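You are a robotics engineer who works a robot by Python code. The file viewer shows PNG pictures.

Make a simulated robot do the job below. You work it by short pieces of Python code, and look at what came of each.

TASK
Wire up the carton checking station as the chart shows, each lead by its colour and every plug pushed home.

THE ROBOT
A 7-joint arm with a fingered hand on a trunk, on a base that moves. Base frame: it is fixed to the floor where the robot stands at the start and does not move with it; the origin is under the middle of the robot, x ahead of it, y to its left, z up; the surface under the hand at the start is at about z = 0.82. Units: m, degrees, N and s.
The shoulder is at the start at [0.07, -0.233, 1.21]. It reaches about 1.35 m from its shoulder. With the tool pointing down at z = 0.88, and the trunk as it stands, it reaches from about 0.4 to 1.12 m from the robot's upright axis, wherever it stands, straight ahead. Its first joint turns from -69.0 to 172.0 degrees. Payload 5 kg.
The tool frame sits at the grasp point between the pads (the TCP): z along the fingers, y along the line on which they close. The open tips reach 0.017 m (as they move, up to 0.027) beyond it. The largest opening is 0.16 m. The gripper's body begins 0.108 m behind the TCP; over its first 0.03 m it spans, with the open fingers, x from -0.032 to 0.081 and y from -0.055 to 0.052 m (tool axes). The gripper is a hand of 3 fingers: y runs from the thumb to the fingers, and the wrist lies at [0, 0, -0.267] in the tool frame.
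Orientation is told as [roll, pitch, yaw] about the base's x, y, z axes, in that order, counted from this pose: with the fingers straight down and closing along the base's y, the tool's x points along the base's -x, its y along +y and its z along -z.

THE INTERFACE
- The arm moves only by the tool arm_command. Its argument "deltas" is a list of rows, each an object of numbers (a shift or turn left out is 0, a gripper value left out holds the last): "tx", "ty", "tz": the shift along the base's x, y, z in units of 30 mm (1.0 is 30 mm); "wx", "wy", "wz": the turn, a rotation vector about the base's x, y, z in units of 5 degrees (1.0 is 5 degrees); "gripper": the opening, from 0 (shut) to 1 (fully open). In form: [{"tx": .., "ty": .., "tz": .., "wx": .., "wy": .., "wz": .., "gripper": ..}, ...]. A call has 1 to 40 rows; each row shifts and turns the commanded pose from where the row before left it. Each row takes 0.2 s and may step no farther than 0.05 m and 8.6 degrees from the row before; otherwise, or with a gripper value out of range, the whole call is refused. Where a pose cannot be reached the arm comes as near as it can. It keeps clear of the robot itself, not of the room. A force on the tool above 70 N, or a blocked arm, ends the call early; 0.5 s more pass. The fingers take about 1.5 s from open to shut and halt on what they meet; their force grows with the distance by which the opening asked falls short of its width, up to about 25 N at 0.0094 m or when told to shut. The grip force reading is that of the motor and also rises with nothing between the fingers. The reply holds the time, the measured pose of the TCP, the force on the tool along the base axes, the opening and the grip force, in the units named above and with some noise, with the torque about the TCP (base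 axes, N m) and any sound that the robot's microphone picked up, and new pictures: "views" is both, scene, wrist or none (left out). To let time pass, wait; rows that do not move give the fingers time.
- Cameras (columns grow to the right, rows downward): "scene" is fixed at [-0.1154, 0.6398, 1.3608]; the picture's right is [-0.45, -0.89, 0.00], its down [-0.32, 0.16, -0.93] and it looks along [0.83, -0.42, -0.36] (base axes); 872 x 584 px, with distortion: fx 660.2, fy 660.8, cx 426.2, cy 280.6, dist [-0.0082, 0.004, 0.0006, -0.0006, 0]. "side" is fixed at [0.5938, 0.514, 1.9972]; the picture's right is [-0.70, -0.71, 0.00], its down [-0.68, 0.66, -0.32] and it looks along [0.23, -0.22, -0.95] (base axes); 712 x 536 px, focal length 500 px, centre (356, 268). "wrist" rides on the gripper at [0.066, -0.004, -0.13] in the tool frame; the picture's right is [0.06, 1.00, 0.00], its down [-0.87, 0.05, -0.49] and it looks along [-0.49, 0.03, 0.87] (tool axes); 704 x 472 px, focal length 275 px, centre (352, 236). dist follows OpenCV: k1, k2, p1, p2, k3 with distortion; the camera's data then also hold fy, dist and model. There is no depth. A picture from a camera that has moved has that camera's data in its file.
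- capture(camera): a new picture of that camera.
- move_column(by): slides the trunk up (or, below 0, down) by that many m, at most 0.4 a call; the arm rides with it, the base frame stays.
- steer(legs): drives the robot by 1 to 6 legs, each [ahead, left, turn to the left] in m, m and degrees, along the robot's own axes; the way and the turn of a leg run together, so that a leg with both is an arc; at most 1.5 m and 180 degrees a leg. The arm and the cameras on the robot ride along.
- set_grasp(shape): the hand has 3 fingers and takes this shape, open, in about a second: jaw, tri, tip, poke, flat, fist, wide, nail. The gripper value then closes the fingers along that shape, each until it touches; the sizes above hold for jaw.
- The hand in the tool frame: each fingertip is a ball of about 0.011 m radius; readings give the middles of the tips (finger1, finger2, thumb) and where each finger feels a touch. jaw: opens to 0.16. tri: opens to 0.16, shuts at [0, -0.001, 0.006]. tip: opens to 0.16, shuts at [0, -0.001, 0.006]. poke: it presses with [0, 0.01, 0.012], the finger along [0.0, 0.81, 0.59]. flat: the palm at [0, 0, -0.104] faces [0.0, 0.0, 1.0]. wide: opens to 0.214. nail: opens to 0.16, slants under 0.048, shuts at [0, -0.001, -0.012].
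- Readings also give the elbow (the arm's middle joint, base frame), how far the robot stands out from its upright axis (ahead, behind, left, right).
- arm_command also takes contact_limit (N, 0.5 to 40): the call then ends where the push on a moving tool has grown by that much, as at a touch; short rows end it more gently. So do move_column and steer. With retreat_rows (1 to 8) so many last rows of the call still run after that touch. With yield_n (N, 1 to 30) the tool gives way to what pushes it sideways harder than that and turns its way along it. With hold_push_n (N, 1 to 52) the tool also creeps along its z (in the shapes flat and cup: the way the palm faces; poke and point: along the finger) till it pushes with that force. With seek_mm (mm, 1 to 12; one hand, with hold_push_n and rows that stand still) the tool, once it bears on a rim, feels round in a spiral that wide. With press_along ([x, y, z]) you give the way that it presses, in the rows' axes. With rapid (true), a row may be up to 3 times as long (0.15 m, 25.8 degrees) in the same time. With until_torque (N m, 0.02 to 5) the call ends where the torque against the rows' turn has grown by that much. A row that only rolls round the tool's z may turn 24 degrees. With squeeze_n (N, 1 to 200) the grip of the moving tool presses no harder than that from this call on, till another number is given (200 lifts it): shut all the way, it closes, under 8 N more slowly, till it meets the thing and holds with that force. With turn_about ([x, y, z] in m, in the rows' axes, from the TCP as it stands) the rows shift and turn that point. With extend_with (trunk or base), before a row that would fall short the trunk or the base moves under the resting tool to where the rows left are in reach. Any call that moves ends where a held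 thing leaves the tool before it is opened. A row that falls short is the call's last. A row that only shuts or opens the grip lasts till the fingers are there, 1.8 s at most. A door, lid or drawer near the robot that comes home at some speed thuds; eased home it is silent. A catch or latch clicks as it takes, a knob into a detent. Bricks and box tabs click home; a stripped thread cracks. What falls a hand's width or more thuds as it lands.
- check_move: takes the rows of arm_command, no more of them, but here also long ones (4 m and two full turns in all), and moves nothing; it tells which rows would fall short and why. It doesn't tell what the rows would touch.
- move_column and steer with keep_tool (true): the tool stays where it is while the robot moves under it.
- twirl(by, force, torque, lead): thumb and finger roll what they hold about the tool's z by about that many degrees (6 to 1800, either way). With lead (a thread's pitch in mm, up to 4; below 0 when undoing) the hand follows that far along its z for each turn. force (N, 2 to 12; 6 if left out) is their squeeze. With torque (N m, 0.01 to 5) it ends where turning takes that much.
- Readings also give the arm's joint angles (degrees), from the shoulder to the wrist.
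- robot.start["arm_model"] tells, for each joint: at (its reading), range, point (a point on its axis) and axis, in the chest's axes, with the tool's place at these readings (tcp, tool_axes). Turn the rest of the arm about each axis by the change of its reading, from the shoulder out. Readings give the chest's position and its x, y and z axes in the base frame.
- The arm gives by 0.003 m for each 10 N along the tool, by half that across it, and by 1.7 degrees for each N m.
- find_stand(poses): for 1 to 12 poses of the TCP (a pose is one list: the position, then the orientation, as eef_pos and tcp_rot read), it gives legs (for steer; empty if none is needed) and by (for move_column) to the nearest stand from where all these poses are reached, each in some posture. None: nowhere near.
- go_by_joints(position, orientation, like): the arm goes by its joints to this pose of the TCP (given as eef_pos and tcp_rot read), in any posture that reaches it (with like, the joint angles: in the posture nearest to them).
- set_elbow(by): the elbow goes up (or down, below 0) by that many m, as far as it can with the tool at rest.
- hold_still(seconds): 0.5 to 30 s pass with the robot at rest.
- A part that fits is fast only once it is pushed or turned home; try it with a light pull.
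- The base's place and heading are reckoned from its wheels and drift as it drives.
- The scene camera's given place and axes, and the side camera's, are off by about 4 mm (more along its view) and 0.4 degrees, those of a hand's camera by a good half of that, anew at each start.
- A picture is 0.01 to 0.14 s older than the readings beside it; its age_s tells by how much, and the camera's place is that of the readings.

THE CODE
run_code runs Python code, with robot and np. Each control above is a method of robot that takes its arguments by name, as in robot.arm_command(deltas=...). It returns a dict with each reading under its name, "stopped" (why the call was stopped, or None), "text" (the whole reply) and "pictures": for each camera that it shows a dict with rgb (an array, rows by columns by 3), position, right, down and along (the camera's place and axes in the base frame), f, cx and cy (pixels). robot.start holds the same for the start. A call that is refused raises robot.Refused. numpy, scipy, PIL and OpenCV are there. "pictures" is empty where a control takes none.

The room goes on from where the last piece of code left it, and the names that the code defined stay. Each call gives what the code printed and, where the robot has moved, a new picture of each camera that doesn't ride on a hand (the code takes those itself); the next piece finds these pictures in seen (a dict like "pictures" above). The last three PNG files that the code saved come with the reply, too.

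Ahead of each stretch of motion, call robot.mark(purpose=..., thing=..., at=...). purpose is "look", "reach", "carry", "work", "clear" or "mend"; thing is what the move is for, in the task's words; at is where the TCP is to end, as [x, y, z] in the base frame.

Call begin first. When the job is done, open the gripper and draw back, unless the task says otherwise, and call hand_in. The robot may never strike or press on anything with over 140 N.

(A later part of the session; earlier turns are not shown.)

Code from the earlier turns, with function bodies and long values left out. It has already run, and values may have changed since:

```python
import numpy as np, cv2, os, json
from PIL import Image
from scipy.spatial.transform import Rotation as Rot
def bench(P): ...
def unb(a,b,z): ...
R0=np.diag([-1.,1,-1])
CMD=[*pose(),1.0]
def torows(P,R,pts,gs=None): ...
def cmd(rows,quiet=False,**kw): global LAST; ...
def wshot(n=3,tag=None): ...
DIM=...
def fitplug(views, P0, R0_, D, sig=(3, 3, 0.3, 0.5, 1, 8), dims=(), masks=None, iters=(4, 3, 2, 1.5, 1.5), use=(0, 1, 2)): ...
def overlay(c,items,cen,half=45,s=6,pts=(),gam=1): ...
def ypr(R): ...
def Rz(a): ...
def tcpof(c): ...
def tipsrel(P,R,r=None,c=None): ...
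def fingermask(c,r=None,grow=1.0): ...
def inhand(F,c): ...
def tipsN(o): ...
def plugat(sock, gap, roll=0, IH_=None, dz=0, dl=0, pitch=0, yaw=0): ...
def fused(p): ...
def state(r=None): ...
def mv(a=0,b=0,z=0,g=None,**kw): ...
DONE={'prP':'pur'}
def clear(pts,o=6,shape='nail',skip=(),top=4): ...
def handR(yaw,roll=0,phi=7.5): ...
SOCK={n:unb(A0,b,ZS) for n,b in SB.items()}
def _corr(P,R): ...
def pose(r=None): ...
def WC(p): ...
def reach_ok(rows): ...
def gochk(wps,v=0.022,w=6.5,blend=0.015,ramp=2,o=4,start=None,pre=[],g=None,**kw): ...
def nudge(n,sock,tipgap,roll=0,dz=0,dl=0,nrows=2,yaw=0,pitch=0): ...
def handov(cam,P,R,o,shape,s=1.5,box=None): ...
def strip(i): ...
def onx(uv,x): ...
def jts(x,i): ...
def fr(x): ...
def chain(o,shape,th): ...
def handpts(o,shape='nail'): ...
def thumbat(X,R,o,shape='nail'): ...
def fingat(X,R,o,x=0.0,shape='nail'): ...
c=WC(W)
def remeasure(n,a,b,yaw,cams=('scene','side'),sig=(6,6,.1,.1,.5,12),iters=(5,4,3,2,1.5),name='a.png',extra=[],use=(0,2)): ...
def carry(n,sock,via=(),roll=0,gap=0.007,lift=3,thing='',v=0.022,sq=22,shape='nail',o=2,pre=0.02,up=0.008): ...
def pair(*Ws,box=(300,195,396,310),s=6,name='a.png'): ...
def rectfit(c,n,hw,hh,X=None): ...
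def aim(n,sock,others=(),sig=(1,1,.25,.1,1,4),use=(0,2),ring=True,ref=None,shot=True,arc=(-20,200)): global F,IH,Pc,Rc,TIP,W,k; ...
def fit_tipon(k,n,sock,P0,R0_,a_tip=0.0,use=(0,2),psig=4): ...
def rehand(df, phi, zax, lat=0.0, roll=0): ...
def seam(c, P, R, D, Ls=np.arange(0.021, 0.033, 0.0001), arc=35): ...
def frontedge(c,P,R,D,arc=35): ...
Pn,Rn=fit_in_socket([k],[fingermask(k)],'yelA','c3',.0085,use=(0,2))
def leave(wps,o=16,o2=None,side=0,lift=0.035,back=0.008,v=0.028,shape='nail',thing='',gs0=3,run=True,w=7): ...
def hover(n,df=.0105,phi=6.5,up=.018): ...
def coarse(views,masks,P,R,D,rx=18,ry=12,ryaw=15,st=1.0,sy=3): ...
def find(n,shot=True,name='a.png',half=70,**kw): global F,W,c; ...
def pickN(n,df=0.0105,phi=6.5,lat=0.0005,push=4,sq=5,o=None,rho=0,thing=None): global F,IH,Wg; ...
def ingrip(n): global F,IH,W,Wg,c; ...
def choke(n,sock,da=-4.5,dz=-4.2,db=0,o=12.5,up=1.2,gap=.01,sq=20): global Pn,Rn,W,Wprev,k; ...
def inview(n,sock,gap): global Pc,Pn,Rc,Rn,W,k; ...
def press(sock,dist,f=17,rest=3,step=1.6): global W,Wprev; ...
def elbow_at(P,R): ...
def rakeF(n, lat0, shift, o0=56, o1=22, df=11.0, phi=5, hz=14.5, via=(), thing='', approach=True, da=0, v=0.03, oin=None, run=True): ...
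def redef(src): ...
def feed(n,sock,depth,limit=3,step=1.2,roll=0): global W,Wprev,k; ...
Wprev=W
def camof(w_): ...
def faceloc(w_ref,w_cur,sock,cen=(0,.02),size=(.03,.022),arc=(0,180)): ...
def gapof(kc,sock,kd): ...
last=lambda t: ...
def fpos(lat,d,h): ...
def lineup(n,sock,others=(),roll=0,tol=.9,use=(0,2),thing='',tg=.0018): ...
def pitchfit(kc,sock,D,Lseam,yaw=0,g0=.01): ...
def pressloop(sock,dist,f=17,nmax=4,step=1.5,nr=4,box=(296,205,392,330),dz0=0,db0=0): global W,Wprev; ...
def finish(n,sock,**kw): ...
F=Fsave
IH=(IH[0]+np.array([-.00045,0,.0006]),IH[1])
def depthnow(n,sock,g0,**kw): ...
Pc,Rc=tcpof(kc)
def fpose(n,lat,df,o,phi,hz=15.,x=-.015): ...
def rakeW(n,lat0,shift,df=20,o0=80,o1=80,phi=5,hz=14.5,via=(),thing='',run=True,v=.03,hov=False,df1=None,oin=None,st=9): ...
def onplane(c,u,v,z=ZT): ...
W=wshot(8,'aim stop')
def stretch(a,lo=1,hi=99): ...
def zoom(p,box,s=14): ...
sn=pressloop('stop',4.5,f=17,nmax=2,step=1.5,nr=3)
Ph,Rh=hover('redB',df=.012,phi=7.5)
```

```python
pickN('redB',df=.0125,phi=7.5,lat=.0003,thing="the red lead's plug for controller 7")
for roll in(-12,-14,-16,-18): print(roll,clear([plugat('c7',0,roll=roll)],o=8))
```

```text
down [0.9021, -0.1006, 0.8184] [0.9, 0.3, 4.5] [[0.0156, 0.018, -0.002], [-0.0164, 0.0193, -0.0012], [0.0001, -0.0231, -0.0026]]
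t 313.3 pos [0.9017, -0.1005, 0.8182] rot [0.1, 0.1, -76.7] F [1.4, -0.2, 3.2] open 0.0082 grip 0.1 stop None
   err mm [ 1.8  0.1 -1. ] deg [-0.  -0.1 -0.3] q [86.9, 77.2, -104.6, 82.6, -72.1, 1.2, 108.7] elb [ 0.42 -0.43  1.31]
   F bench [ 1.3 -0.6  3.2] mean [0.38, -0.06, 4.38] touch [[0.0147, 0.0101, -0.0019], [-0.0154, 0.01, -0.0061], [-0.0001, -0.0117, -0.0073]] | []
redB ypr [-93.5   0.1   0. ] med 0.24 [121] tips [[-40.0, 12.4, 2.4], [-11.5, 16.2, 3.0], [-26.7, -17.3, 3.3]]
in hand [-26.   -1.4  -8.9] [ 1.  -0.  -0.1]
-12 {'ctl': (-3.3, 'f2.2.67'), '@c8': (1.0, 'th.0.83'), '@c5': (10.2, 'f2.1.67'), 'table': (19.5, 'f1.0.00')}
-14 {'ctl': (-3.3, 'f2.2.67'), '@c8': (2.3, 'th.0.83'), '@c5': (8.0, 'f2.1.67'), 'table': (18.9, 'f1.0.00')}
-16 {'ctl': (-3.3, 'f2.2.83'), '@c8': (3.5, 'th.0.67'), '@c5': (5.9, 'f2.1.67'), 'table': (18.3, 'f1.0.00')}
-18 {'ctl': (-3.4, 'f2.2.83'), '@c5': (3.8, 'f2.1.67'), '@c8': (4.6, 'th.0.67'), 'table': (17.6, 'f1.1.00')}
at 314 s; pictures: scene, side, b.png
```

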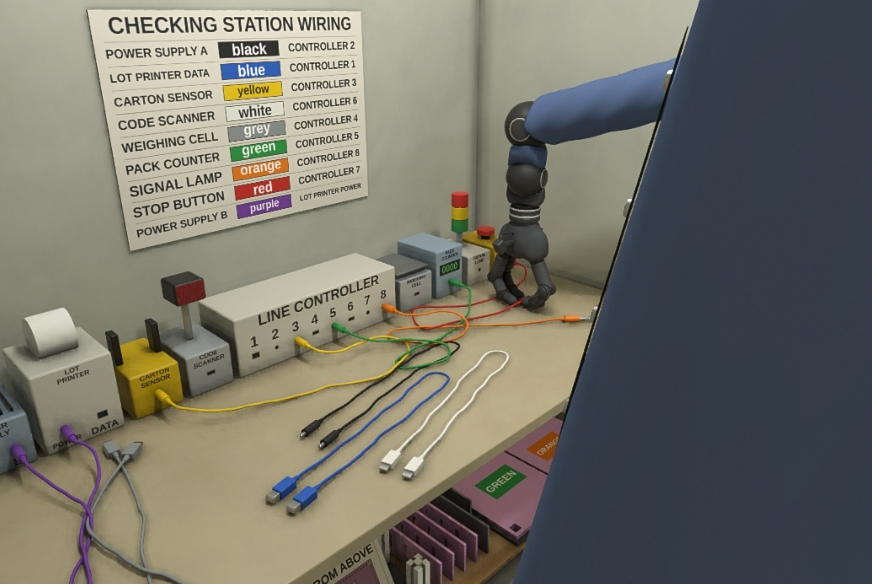

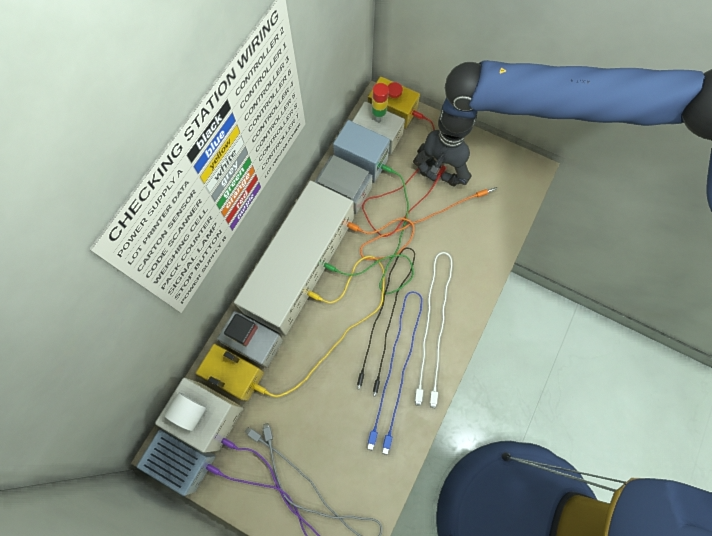

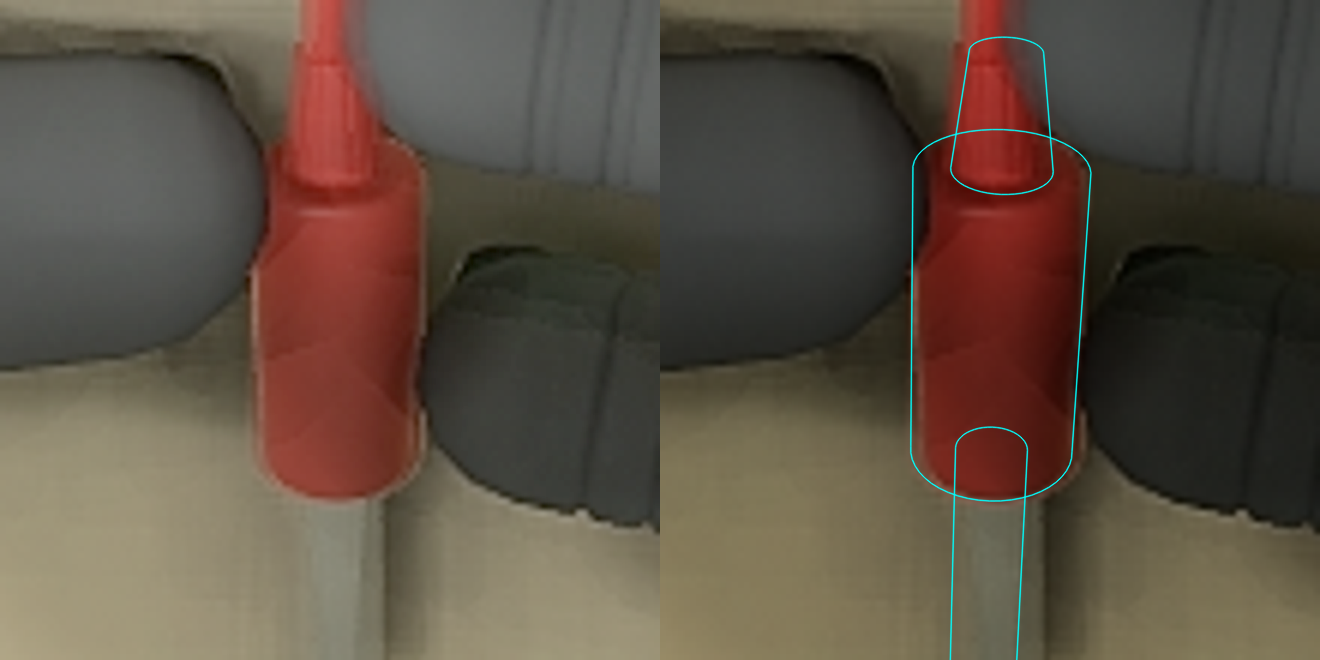

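```python
r=robot.capture(camera='wrist'); print([k for k in r]); print(r['text'][:900])
if 'fingertips' in r: LAST=r
ingrip('redB')
```

```text
['stopped', 'text', 'taken', 'pictures']
taken
redB ypr [-90.   0.   0.] med 0.27 [136] tips [[-39.1, 13.8, 2.4], [-10.4, 15.7, 2.9], [-27.7, -16.7, 3.2]]
in hand [-25.9  -0.3  -9. ] [ 4.5 -0.1 -0.1]
at 314 s; pictures: b.png
```

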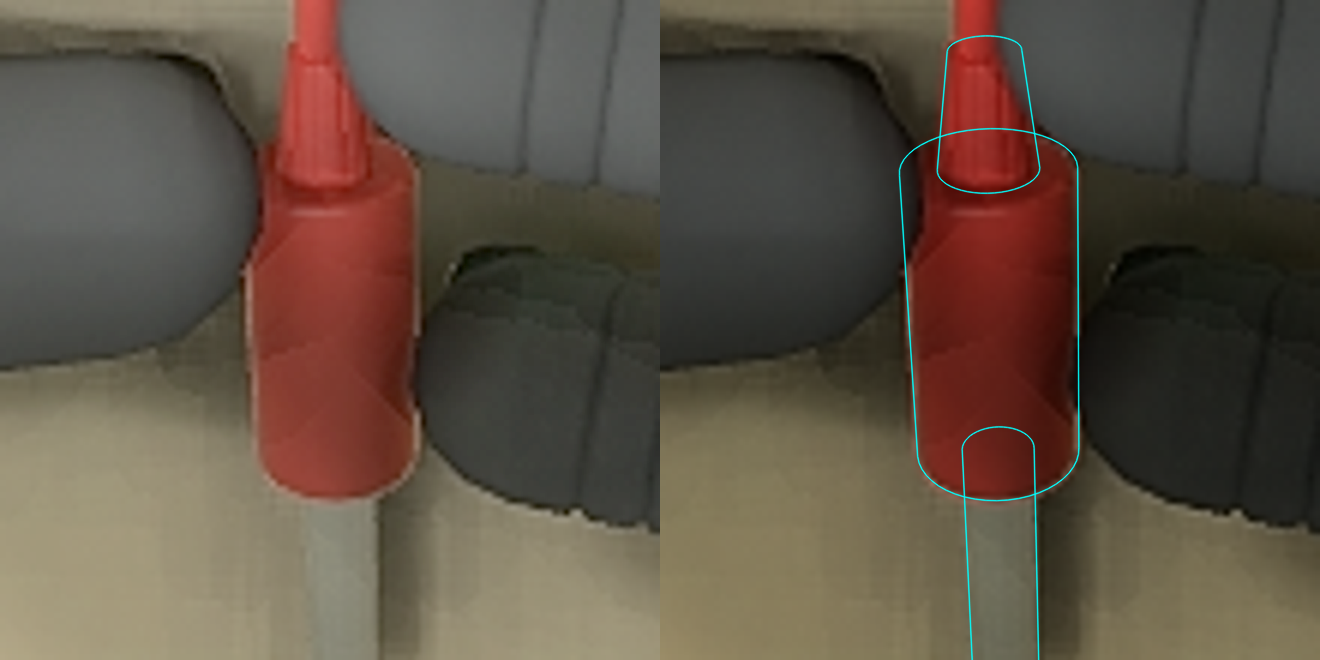

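```python
robot.mark(purpose='carry',thing='red lead to controller 7',at=plugat('c7',.036,roll=-14)[0].tolist())
CMD[0],CMD[1]=pose()
r=cmd([mv(z=8)]*3); state(); print(r['fingertips'])
def reinhand(n,sig=(1,1,.3,.1,1.5,5),name='b.png',ry=6):
    global IH,F,W,c
    W=wshot(3,'held '+n); c=fused(W); m=fingermask(c); D=DIM[n[:3]]; Pt,Rt=tcpof(c)
    P,R=coarse([c],[m],Pt+Rt@IH[0],Rt@IH[1],D,rx=4,ry=ry,ryaw=16,st=.5,sy=2)
    F=fitplug([c],P,R,D,sig=sig,masks=[m],iters=(2,1.5,1.5)); IH=inhand(F,c)
    print(n,'med',round(F['med'],2),F['n'],'tips',tipsrel(F['P'],F['R'],c=c).tolist())
    print('in hand',(IH[0]*1000).round(1),Rot.from_matrix(R0@IH[1]).as_euler('ZYX',degrees=True).round(1),F['sd'])
    Image.fromarray(np.hstack([overlay(c,[],F['P']-F['R'][:,0]*.006,60,6,gam=.7),overlay(c,[(F['P'],F['R'],F['D'])],F['P']-F['R'][:,0]*.006,60,6)])).save(name)
reinhand('redB')
```

```text
t 314.6 pos [0.9016, -0.1017, 0.8404] rot [0.2, 0.1, -76.7] F [0.2, -0.6, -1.0] open 0.0053 grip 5.2 stop None
   err mm [-0.5 -1.1 -1.8] deg [ 0.  -0.1 -0. ] q [88.2, 78.0, -103.3, 83.7, -74.6, 0.9, 108.7] elb [ 0.41 -0.43  1.32]
   F bench [ 0.  -0.6 -1. ] mean None touch [[0.0107, 0.001, -0.0083], [-0.0166, 0.0057, -0.009], [0.0, -0.008, -0.01]] | []
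[[0.0154, 0.0088, -0.0114], [-0.0143, 0.0146, -0.0119], [0.0003, -0.0172, -0.013]]
redB med 0.21 [120] tips [[-40.5, 10.6, 2.1], [-10.6, 15.1, 3.0], [-26.5, -16.0, 3.9]]
in hand [-25.5  -0.1  -8.7] [ 2.3  0.8 -0.1] [0.26 0.05 0.28 0.1  0.38 0.16]
at 315 s; pictures: scene, side, b.png
```

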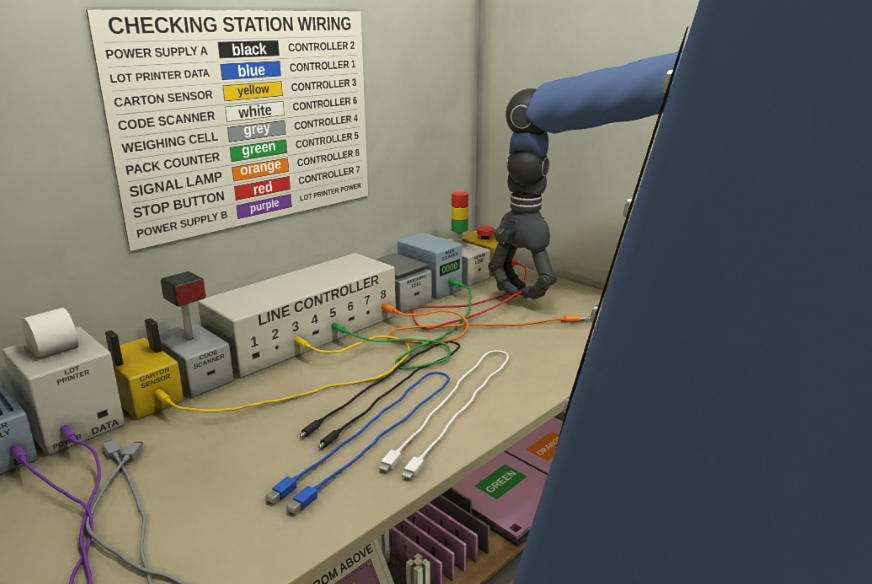

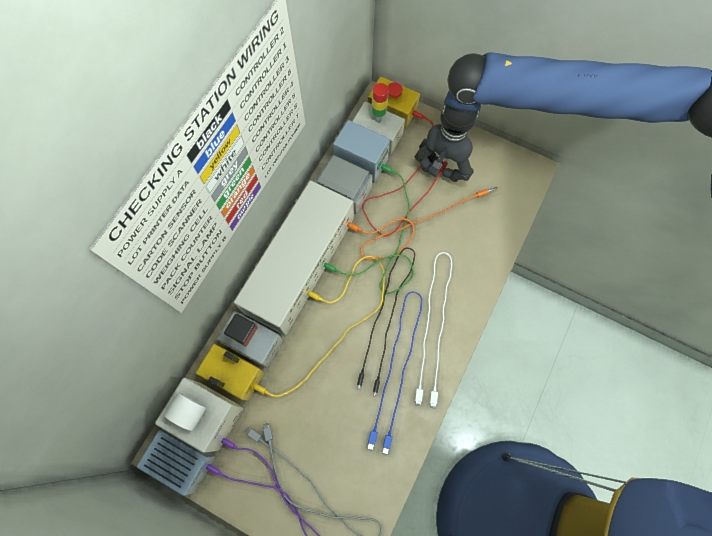

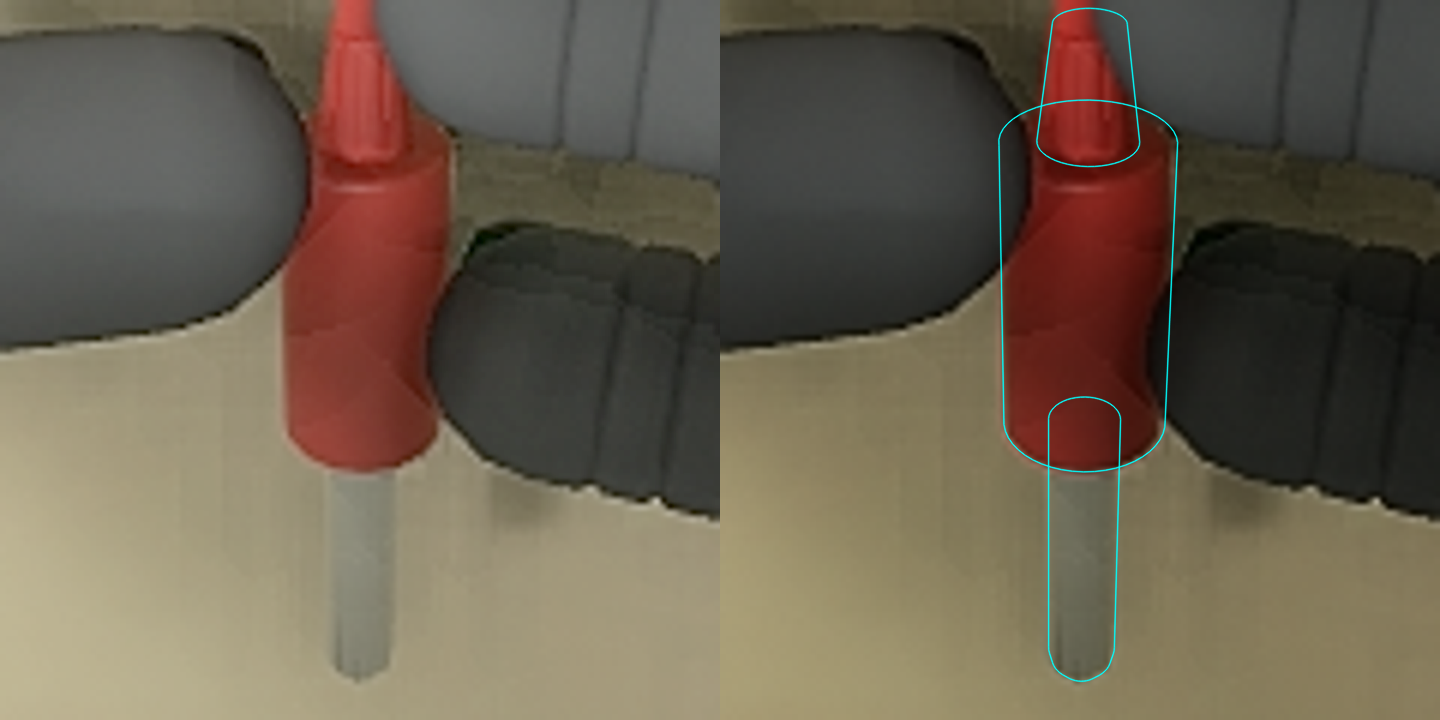

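```python
carry('redB','c7',via=[(unb(.825,-.32,.872),handR(-72,0,-2)),(unb(.855,-.15,.878),handR(-15,-8,-2))],roll=-14,gap=.007,lift=0,sq=7,thing="red lead to controller 7",pre=.018,up=.014)
aim('redB','c7',others=['c6'])
Image.fromarray(W['rgb']).resize((1408,944),Image.BICUBIC).save('w.png')
```

```text
19 rows {'@c5': (14.9, 'f2.1.67'), '@c8': (20.7, 'th.0.83'), 'ctl': (33.4, 'f2.2.00'), '@count': (60.4, 'f1.1.67')} end {'@c5': (14.9, 'f2.1.67'), 'table': (19.3, 'f1.0.00'), '@c8': (20.7, 'th.0.83'), 'ctl': (33.4, 'f2.2.00')} home {'ctl': (-3.9, 'f2.2.00'), '@c8': (2.8, 'th.0.83'), '@c5': (10.4, 'f2.1.67'), 'table': (19.3, 'f1.0.00')}
t 319.3 pos [0.8895, 0.1947, 0.8443] rot [-13.7, -1.4, 15.6] F [-0.7, 0.2, -0.5] open 0.0037 grip 7.4 stop None
   err mm [-1.5  0.4  1.9] deg [ 0.2 -0.  -0.1] q [88.3, 53.6, -104.2, 92.2, -84.0, -11.9, 50.5] elb [ 0.6  -0.29  1.32]
   F bench [-0.6  0.4 -0.5] mean None touch [[0.0115, 0.0014, -0.0078], [-0.0164, 0.0061, -0.009], [0.0001, -0.0078, -0.0098]] | []
[[0.0142, 0.0079, -0.0104], [-0.0145, 0.013, -0.0106], [0.0003, -0.0172, -0.013]]
loc shift [-0.17  0.24 -0.65] [-0.02  0.03  0.02] {'c7': [-0.0, 0.0], 'c6': [0.8, 0.1]}
in hand [-25.5   0.3  -8.7] [ 3.1  0.6 -0.1] [0.25 0.09 0.24 0.1  0.98 0.32] tips [[-39.2, 9.7, 1.3], [-10.3, 13.3, 1.8], [-26.7, -16.1, 4.0]]
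tip rel socket [-6.7 -0.4  1.5] ypr [  0.7  -0.2 -13.8]
at 320 s; pictures: scene, side, a.png, w.png
```

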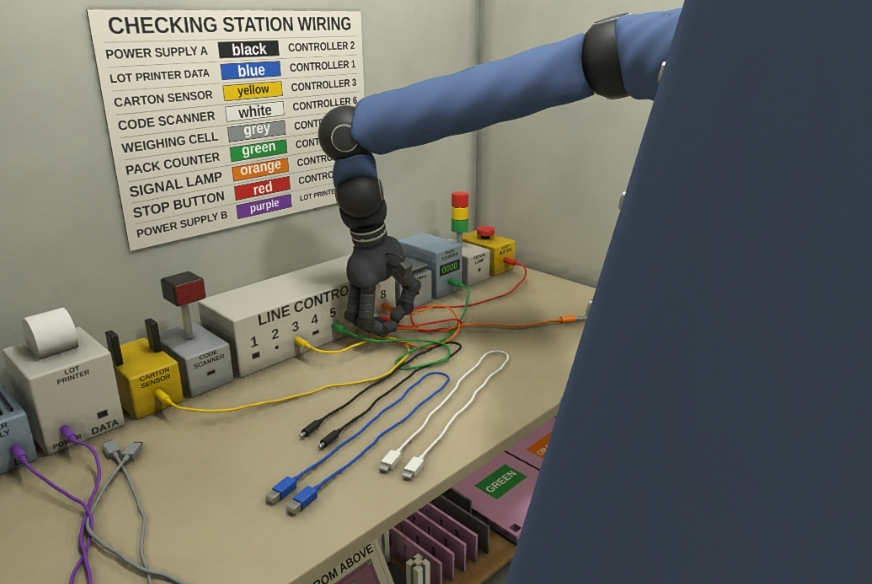

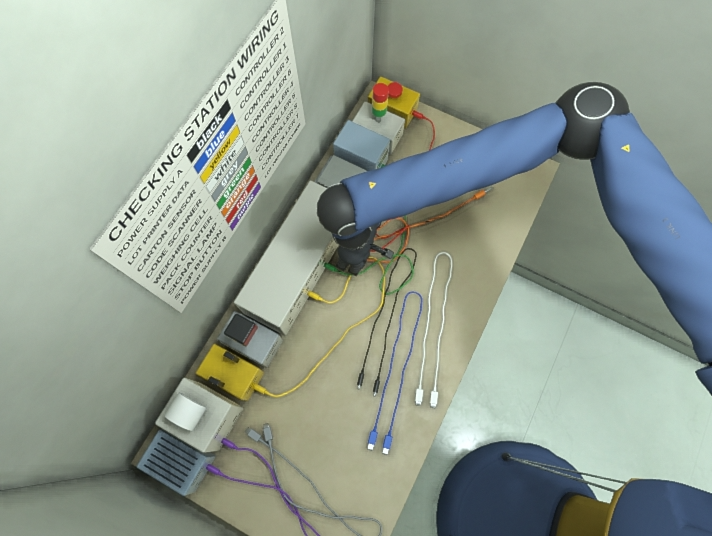

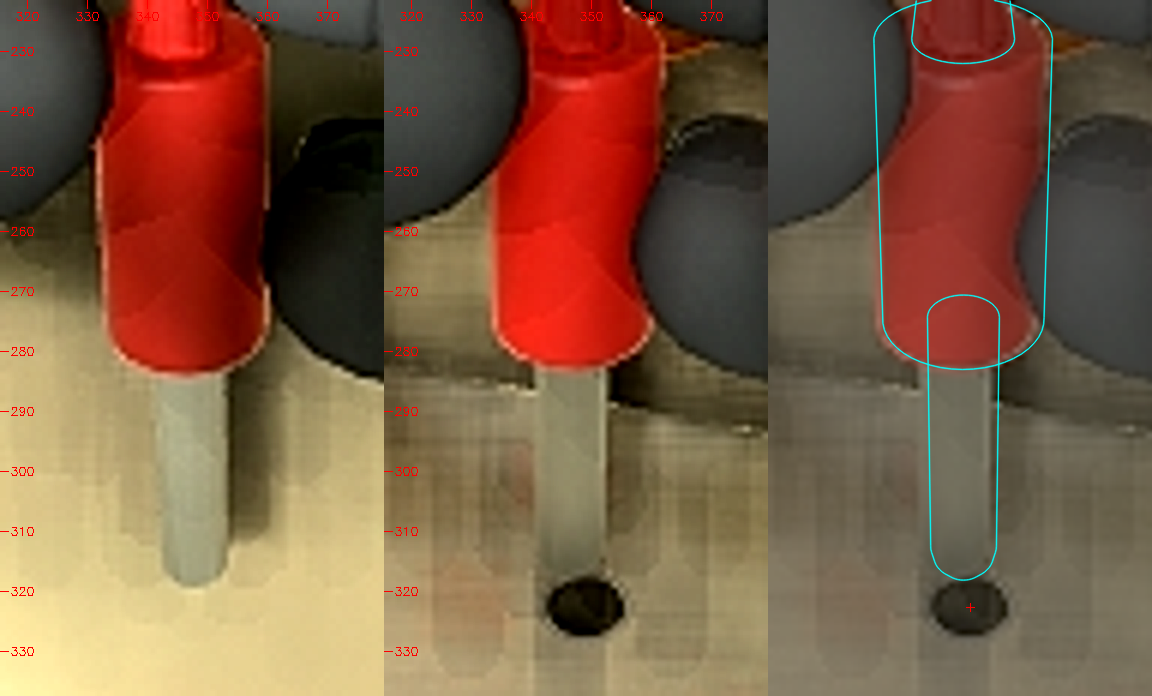

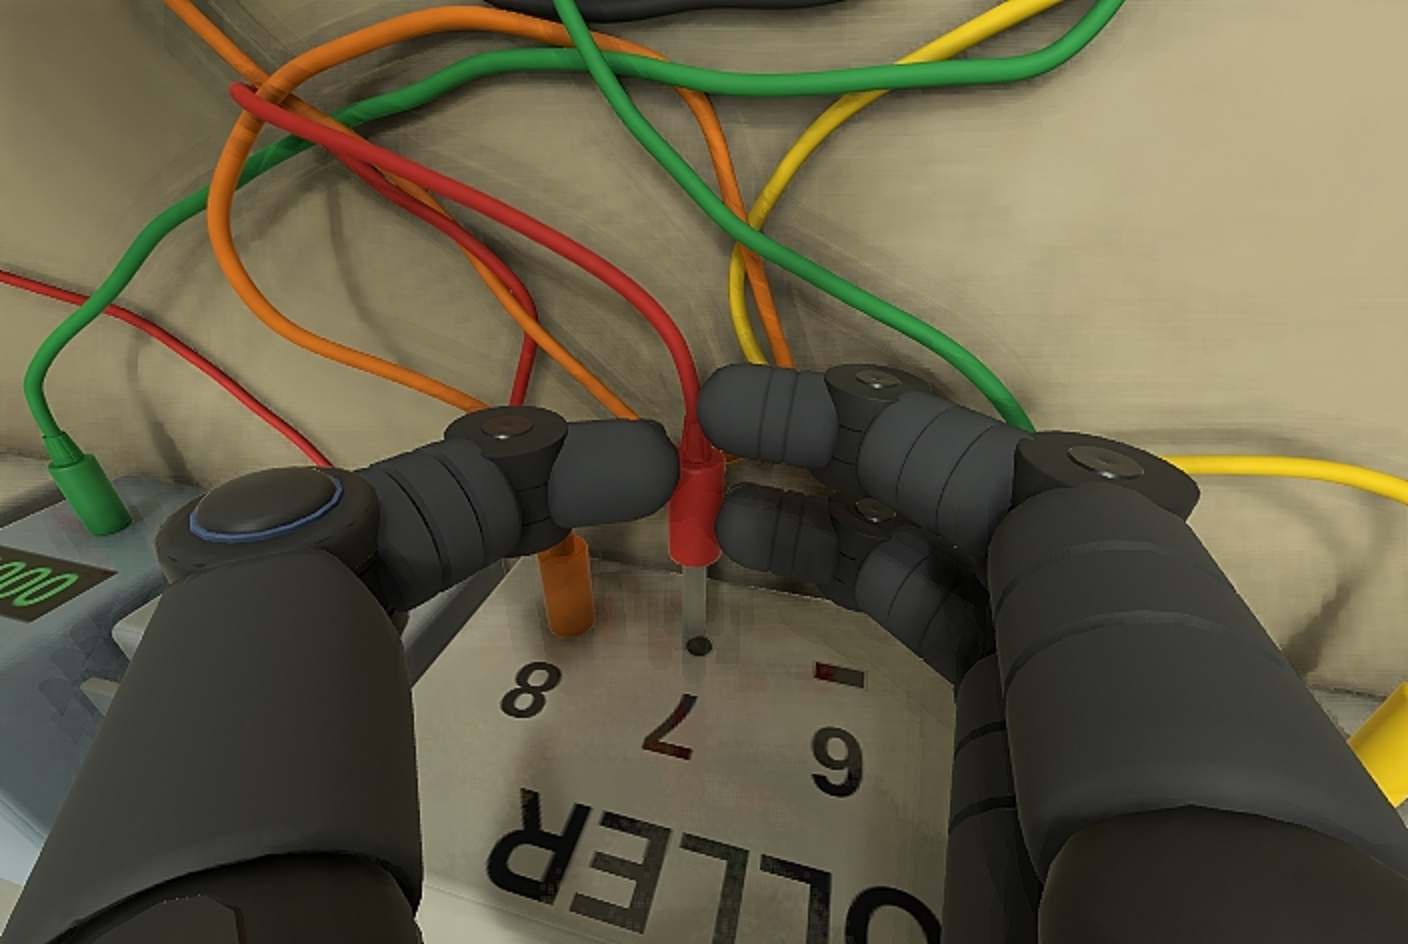

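```python
ok=lineup('redB','c7',others=['c6'],roll=-14,thing="red plug into controller 7",tol=1.0); print(ok)
import shutil; shutil.copy('a.png','b.png')
if ok: feed('redB','c7',13,limit=3.5,step=2.0,roll=-14)
```

```text
F [-0.3  0.5  0.4]
loc shift [0.66 0.44 0.19] [-0.02 -0.01  0.04] {'c7': [-0.0, -0.0], 'c6': [0.7, 0.4]}
in hand [-25.5   0.4  -8.7] [ 3.3  0.3 -0.1] [0.23 0.11 0.23 0.1  0.97 0.37] tips [[-39.2, 9.8, 1.5], [-10.3, 13.2, 1.9], [-26.8, -16.1, 4.2]]
tip rel socket [-1.4  1.3  0. ] ypr [  0.5   0.2 -14. ]
F [-0.8  1.   0.1]
loc shift [0.89 1.28 0.13] [-0.02 -0.01  0.05] {'c7': [-0.0, -0.0], 'c6': [0.9, 0.3]}
in hand [-25.7   0.5  -8.7] [ 3.4  0.1 -0.1] [0.23 0.11 0.23 0.1  0.97 0.38] tips [[-39.4, 9.8, 1.7], [-10.4, 13.2, 1.9], [-27.0, -16.1, 4.3]]
tip rel socket [-0.8  0.1 -0. ] ypr [  0.3  -0.4 -14.3]
True
t 324.0 pos [0.9024, 0.2004, 0.843] rot [-13.7, -0.8, 14.3] F [-2.3, -0.5, 0.1] open 0.0037 grip 6.8 stop stopped in row 7: the force on the tool changed by as much as was asked; the commanded pose now lies on the row's line, as far along as the tool got
   err mm [-5.3  2.6  0.8] deg [ 0.2  0.2 -0.1] q [97.5, 49.9, -119.1, 90.6, -76.9, -4.9, 52.5] elb [ 0.63 -0.26  1.37]
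   F bench [-2.3  0.2  0.1] mean None touch [[0.0106, 0.0002, -0.0074], [-0.0163, 0.006, -0.0094], [0.0008, -0.0074, -0.0078]] | []
moved [8.5 2.8 1.3] depth 7.6
at 324 s; pictures: scene, side, b.png, a.png
```

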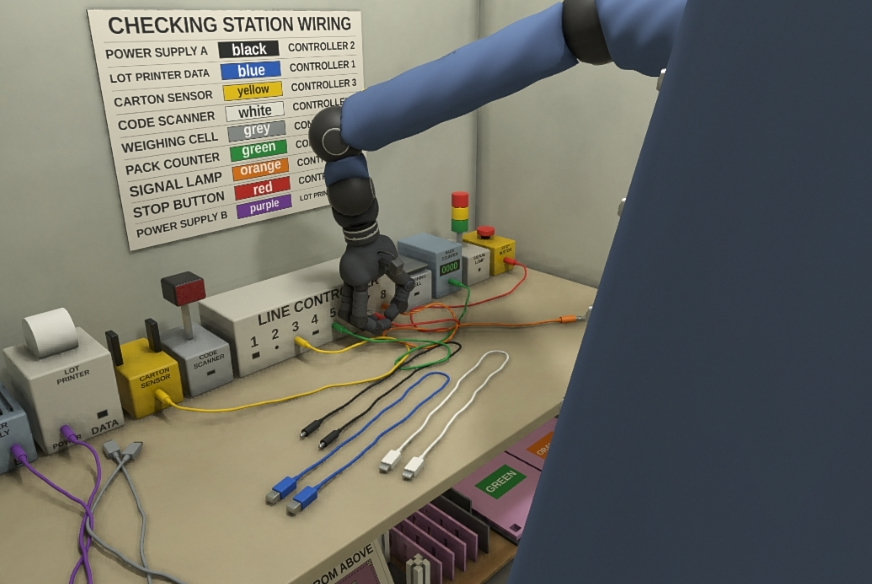

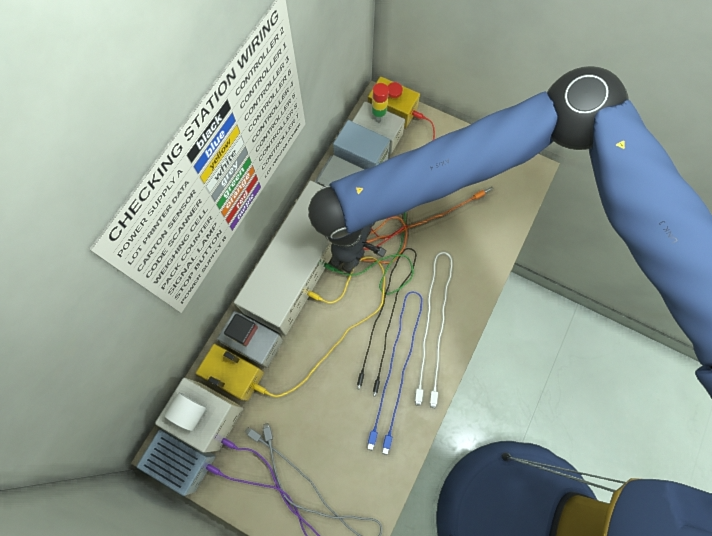

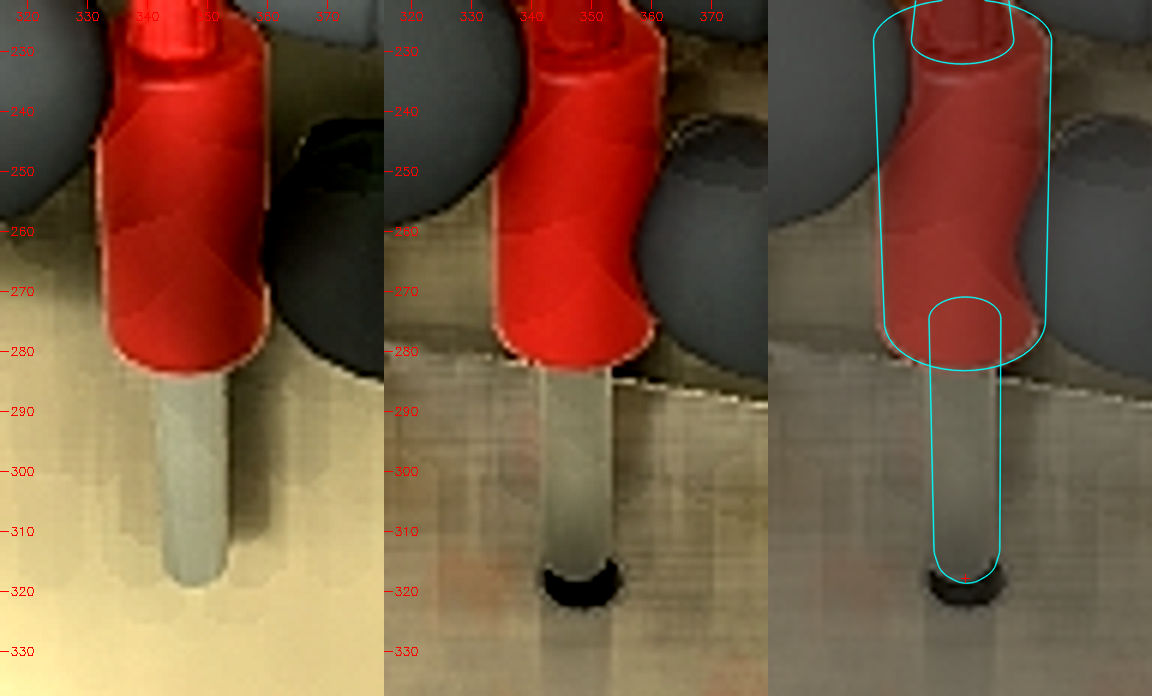

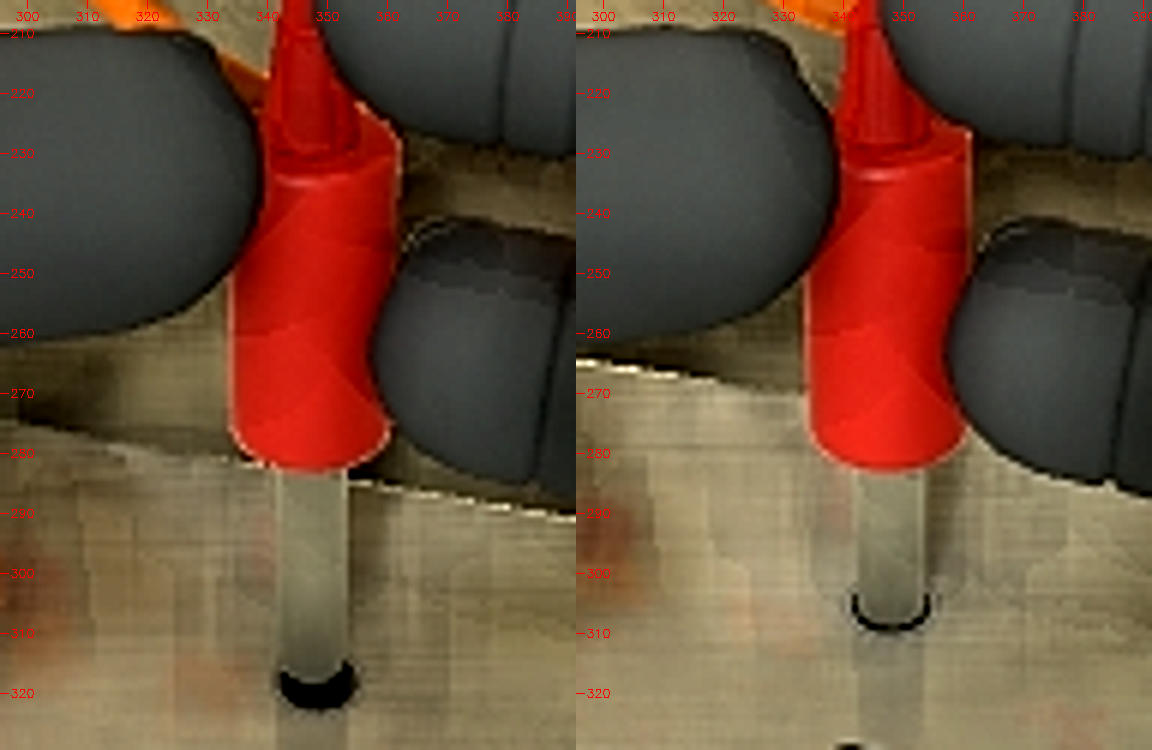

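```python
r=cmd([mv(.6,-.4,0),mv(.6,-.4,0)],squeeze_n=16); state()
sn=pressloop('c7',22,f=13,nmax=1,step=2.4,nr=4,dz0=0.5)
print(LAST['fingertips'])
```

```text
t 324.8 pos [0.9029, 0.1999, 0.8429] rot [-13.7, -0.8, 14.4] F [-4.5, -0.2, -0.1] open 0.0029 grip 15.4 stop None
   err mm [-6.2  2.7  0.7] deg [0.2 0.2 0. ] q [97.4, 49.9, -119.1, 90.5, -76.9, -4.9, 52.3] elb [ 0.63 -0.26  1.36]
   F bench [-4.3  1.2 -0.1] mean None touch [[0.0117, -0.0001, -0.0076], [-0.0169, 0.0058, -0.0099], [0.0005, -0.0075, -0.0086]] | []
0 moved [ 7.1  0.8 -0.5] F [-12.    0.6   3.7] 0.0031 16.0 None 
   F bench [-12.    0.6   3.7] mean None touch [[0.0123, -0.0001, -0.0084], [-0.0161, 0.0063, -0.0103], [0.0, -0.0088, -0.0081]] | []
[[0.0155, 0.006, -0.0119], [-0.0145, 0.013, -0.0106], [0.0006, -0.0155, -0.0127]]
at 326 s; pictures: scene, side, a.png
```

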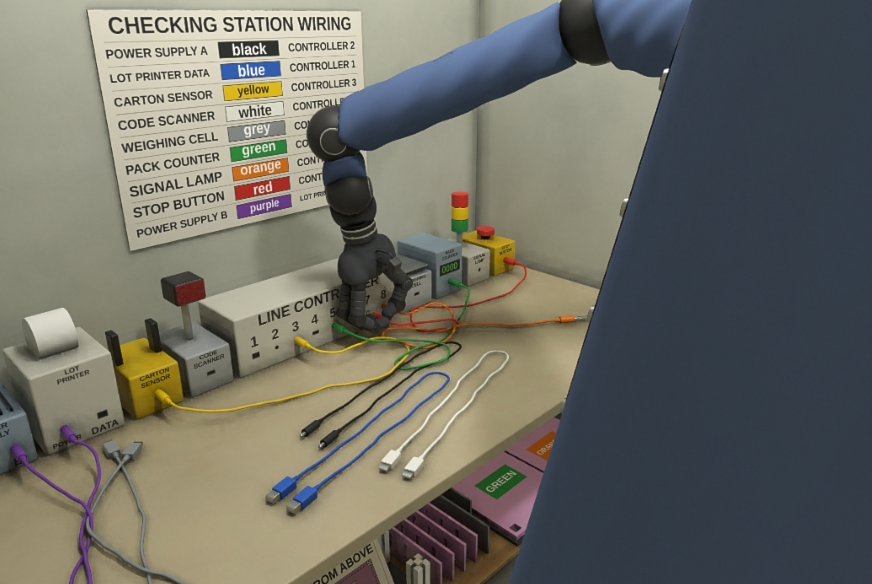

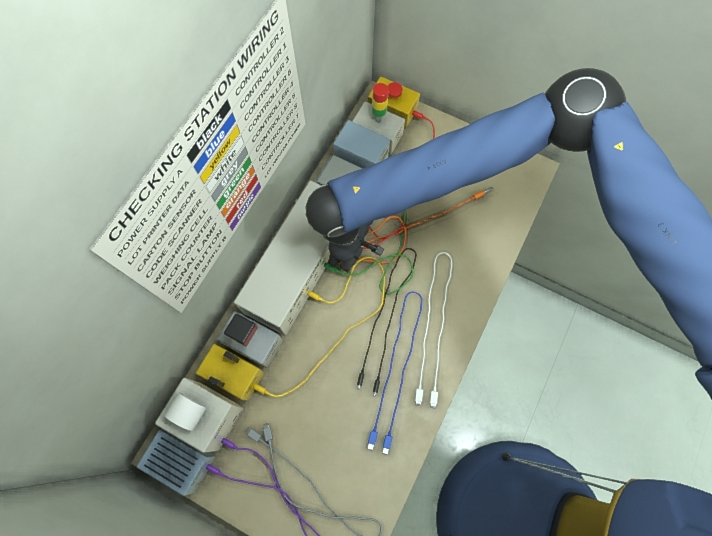

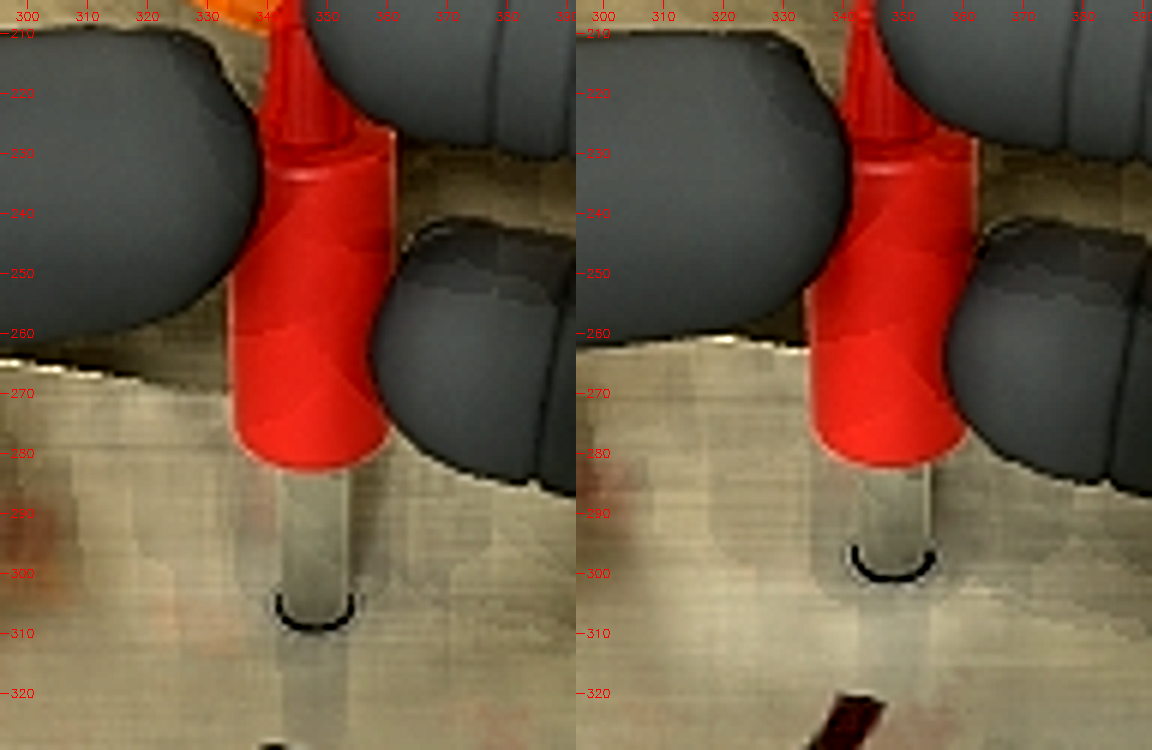

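```python
inview('redB','c7',.0165); print(bench(Pn-SOCK['c7'])*1000,ypr(Rn))
def ihN(df,phi,up,lat=0.,o=.007):
    # in-hand pose of the plug: front finger df behind its front, tips 'up' over its axis
    Rt=Rz(phi)@R0; T=tipsN(o)@Rt.T; mid=(T[1]+T[2])/2
    Pt=np.array([-df-T[1][0],lat-.0007-mid[1],up-mid[2]]); return (-Rt.T@Pt,Rt.T)
for phi in(4,6):
  for roll in(-14,-16):
    ih=ihN(.013,phi,.003); print(phi,roll,(ih[0]*1000).round(1),clear([plugat('c7',0,roll=roll,IH_=ih)],o=6),'open',clear([plugat('c7',.0165,roll=roll,IH_=ih)],o=17,top=2))
```

```text
gap 17.0(1.3) mm yaw -0.3(1.0) pitch(nose down+) 0.1(3.5) off 0.19 -0.07 [43]
[[-40.0, 8.2, 0.8], [-9.7, 13.2, -1.6], [-26.3, -13.2, 7.0]]
   load F [-12.    0.6   3.7] M about socket [0.004 0.137 0.005]
touch rel socket [[-54.1, 1.8, -1.1], [-25.4, 6.8, -0.3], [-42.3, -7.4, 0.9]]
[-16.9923521    0.28307292  -0.04761637] [-0.29841147  0.08205804  0.        ]
4 -14 [-26.9  -1.2 -10. ] {'@c8': (0.8, 'th.0.67'), 'ctl': (1.3, 'f2.2.83'), '@c5': (8.9, 'f2.1.67'), 'table': (18.4, 'f2.0.00')} open {'@c8': (3.5, 'th.0.50'), '@c5': (7.3, 'f2.1.67')}
4 -16 [-26.9  -1.2 -10. ] {'ctl': (1.1, 'f2.2.83'), '@c8': (1.9, 'th.0.67'), '@c5': (6.9, 'f2.1.67'), 'table': (17.9, 'f2.0.00')} open {'@c8': (4.6, 'th.0.50'), '@c5': (5.1, 'f2.1.67')}
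6 -14 [-26.4  -1.8 -10. ] {'@c8': (0.7, 'th.0.67'), 'ctl': (2.2, 'f2.2.83'), '@c5': (8.8, 'f2.1.67'), 'table': (18.4, 'f2.0.00')} open {'@c8': (3.1, 'th.0.50'), '@c5': (7.6, 'f2.1.50')}
6 -16 [-26.4  -1.8 -10. ] {'@c8': (1.9, 'th.0.67'), 'ctl': (2.0, 'f2.2.83'), '@c5': (6.8, 'f2.1.67'), 'table': (17.9, 'f2.0.00')} open {'@c8': (4.3, 'th.0.50'), '@c5': (5.6, 'f2.1.67')}
at 326 s; pictures: a.png
```

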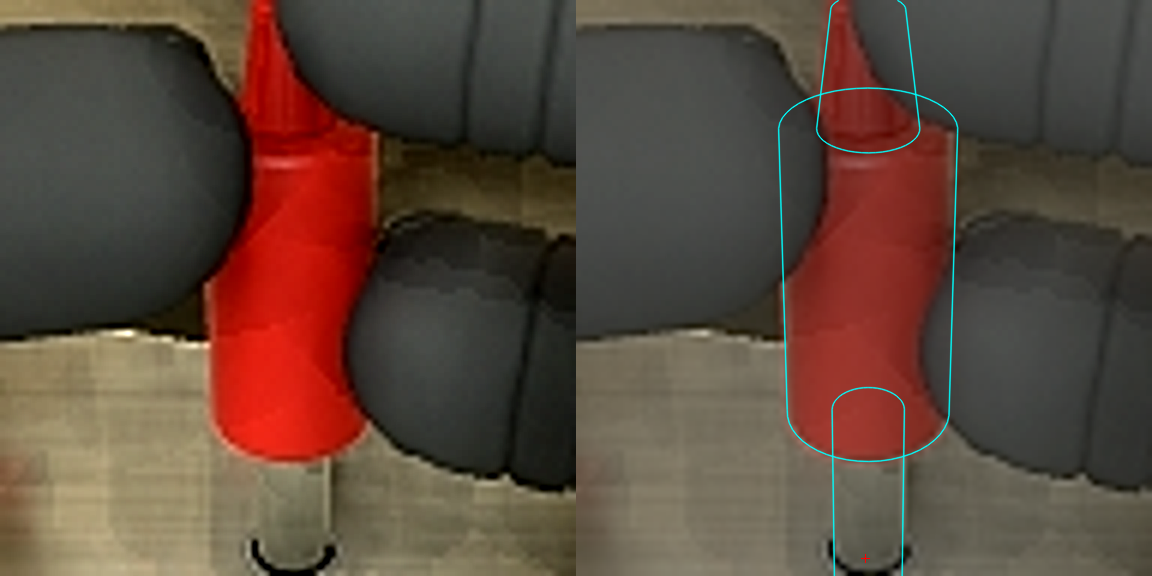

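```python
def regrip(n,sock,gap,ih,roll,o=17,sq=20,dz=0,nr=2,up=0):
    global Wprev,IH
    Wprev=W; Fv=np.array(LAST['wrist_force'],float); cF=.00026*Fv*(np.abs(Fv)>1)
    P1,R1=plugat(sock,gap,roll=roll,IH_=ih,dz=dz/1000); CMD[0],CMD[1]=Pc-cF,Rc
    w_=Rot.from_matrix(R1@Rc.T).as_rotvec()
    pts=[(Pc,Rc),(Pc,Rc)]+[(Pc+(P1-Pc)*f,Rot.from_rotvec(w_*f).as_matrix()@Rc) for f in np.arange(1,nr+1)/nr]
    rows=torows(Pc-cF,Rc,pts); rows[0]['gripper']=o/160
    print('shift',(bench(P1-Pc)*1000).round(1),np.degrees(w_).round(1))
    r=cmd(rows+[dict(gripper=0),{}]+([mv(z=up)] if up else [{}]),squeeze_n=sq); state(); print(r['fingertips'])
    inview(n,sock,gap); IH=ih
robot.mark(purpose='work',thing='red plug into controller 7',at=plugat('c7',0,roll=-16,IH_=ihN(.0128,5.5,.003))[0].tolist())
regrip('redB','c7',.017,ihN(.0128,5.5,.003),-16,o=17)
```

```text
shift [-1.5 -2.8 -0.3] [-2.8  1.6  8.5]
t 328.3 pos [0.9098, 0.1974, 0.8424] rot [-15.7, 1.4, 22.6] F [0.4, 0.9, -0.6] open 0.0058 grip 14.2 stop None
   err mm [-0.6 -0.7  0.3] deg [ 0.3 -0.  -0.5] q [97.6, 48.5, -120.0, 89.5, -77.8, -5.4, 44.2] elb [ 0.63 -0.25  1.37]
   F bench [ 0.7  0.7 -0.6] mean [-0.41, 0.8, 0.63] touch [[0.0112, 0.0031, -0.0101], [-0.0154, 0.0066, -0.0101], [-0.0012, -0.0073, -0.0118]] | []
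[[0.0153, 0.0106, -0.0113], [-0.0151, 0.0142, -0.0125], [0.0006, -0.0161, -0.0142]]
gap 16.8(0.9) mm yaw 2.2(0.5) pitch(nose down+) 3.1(2.5) off -0.10 0.04 [67]
[[-42.0, 9.7, -3.1], [-11.8, 14.9, -2.0], [-26.5, -14.5, 7.4]]
   load F [-0.1  0.9  0.6] M about socket [ 0.021 -0.025 -0.019]
touch rel socket [[-54.4, 0.1, 0.9], [-28.2, 5.7, -0.7], [-41.1, -8.3, 5.1]]
at 328 s; pictures: scene, side, a.png
```

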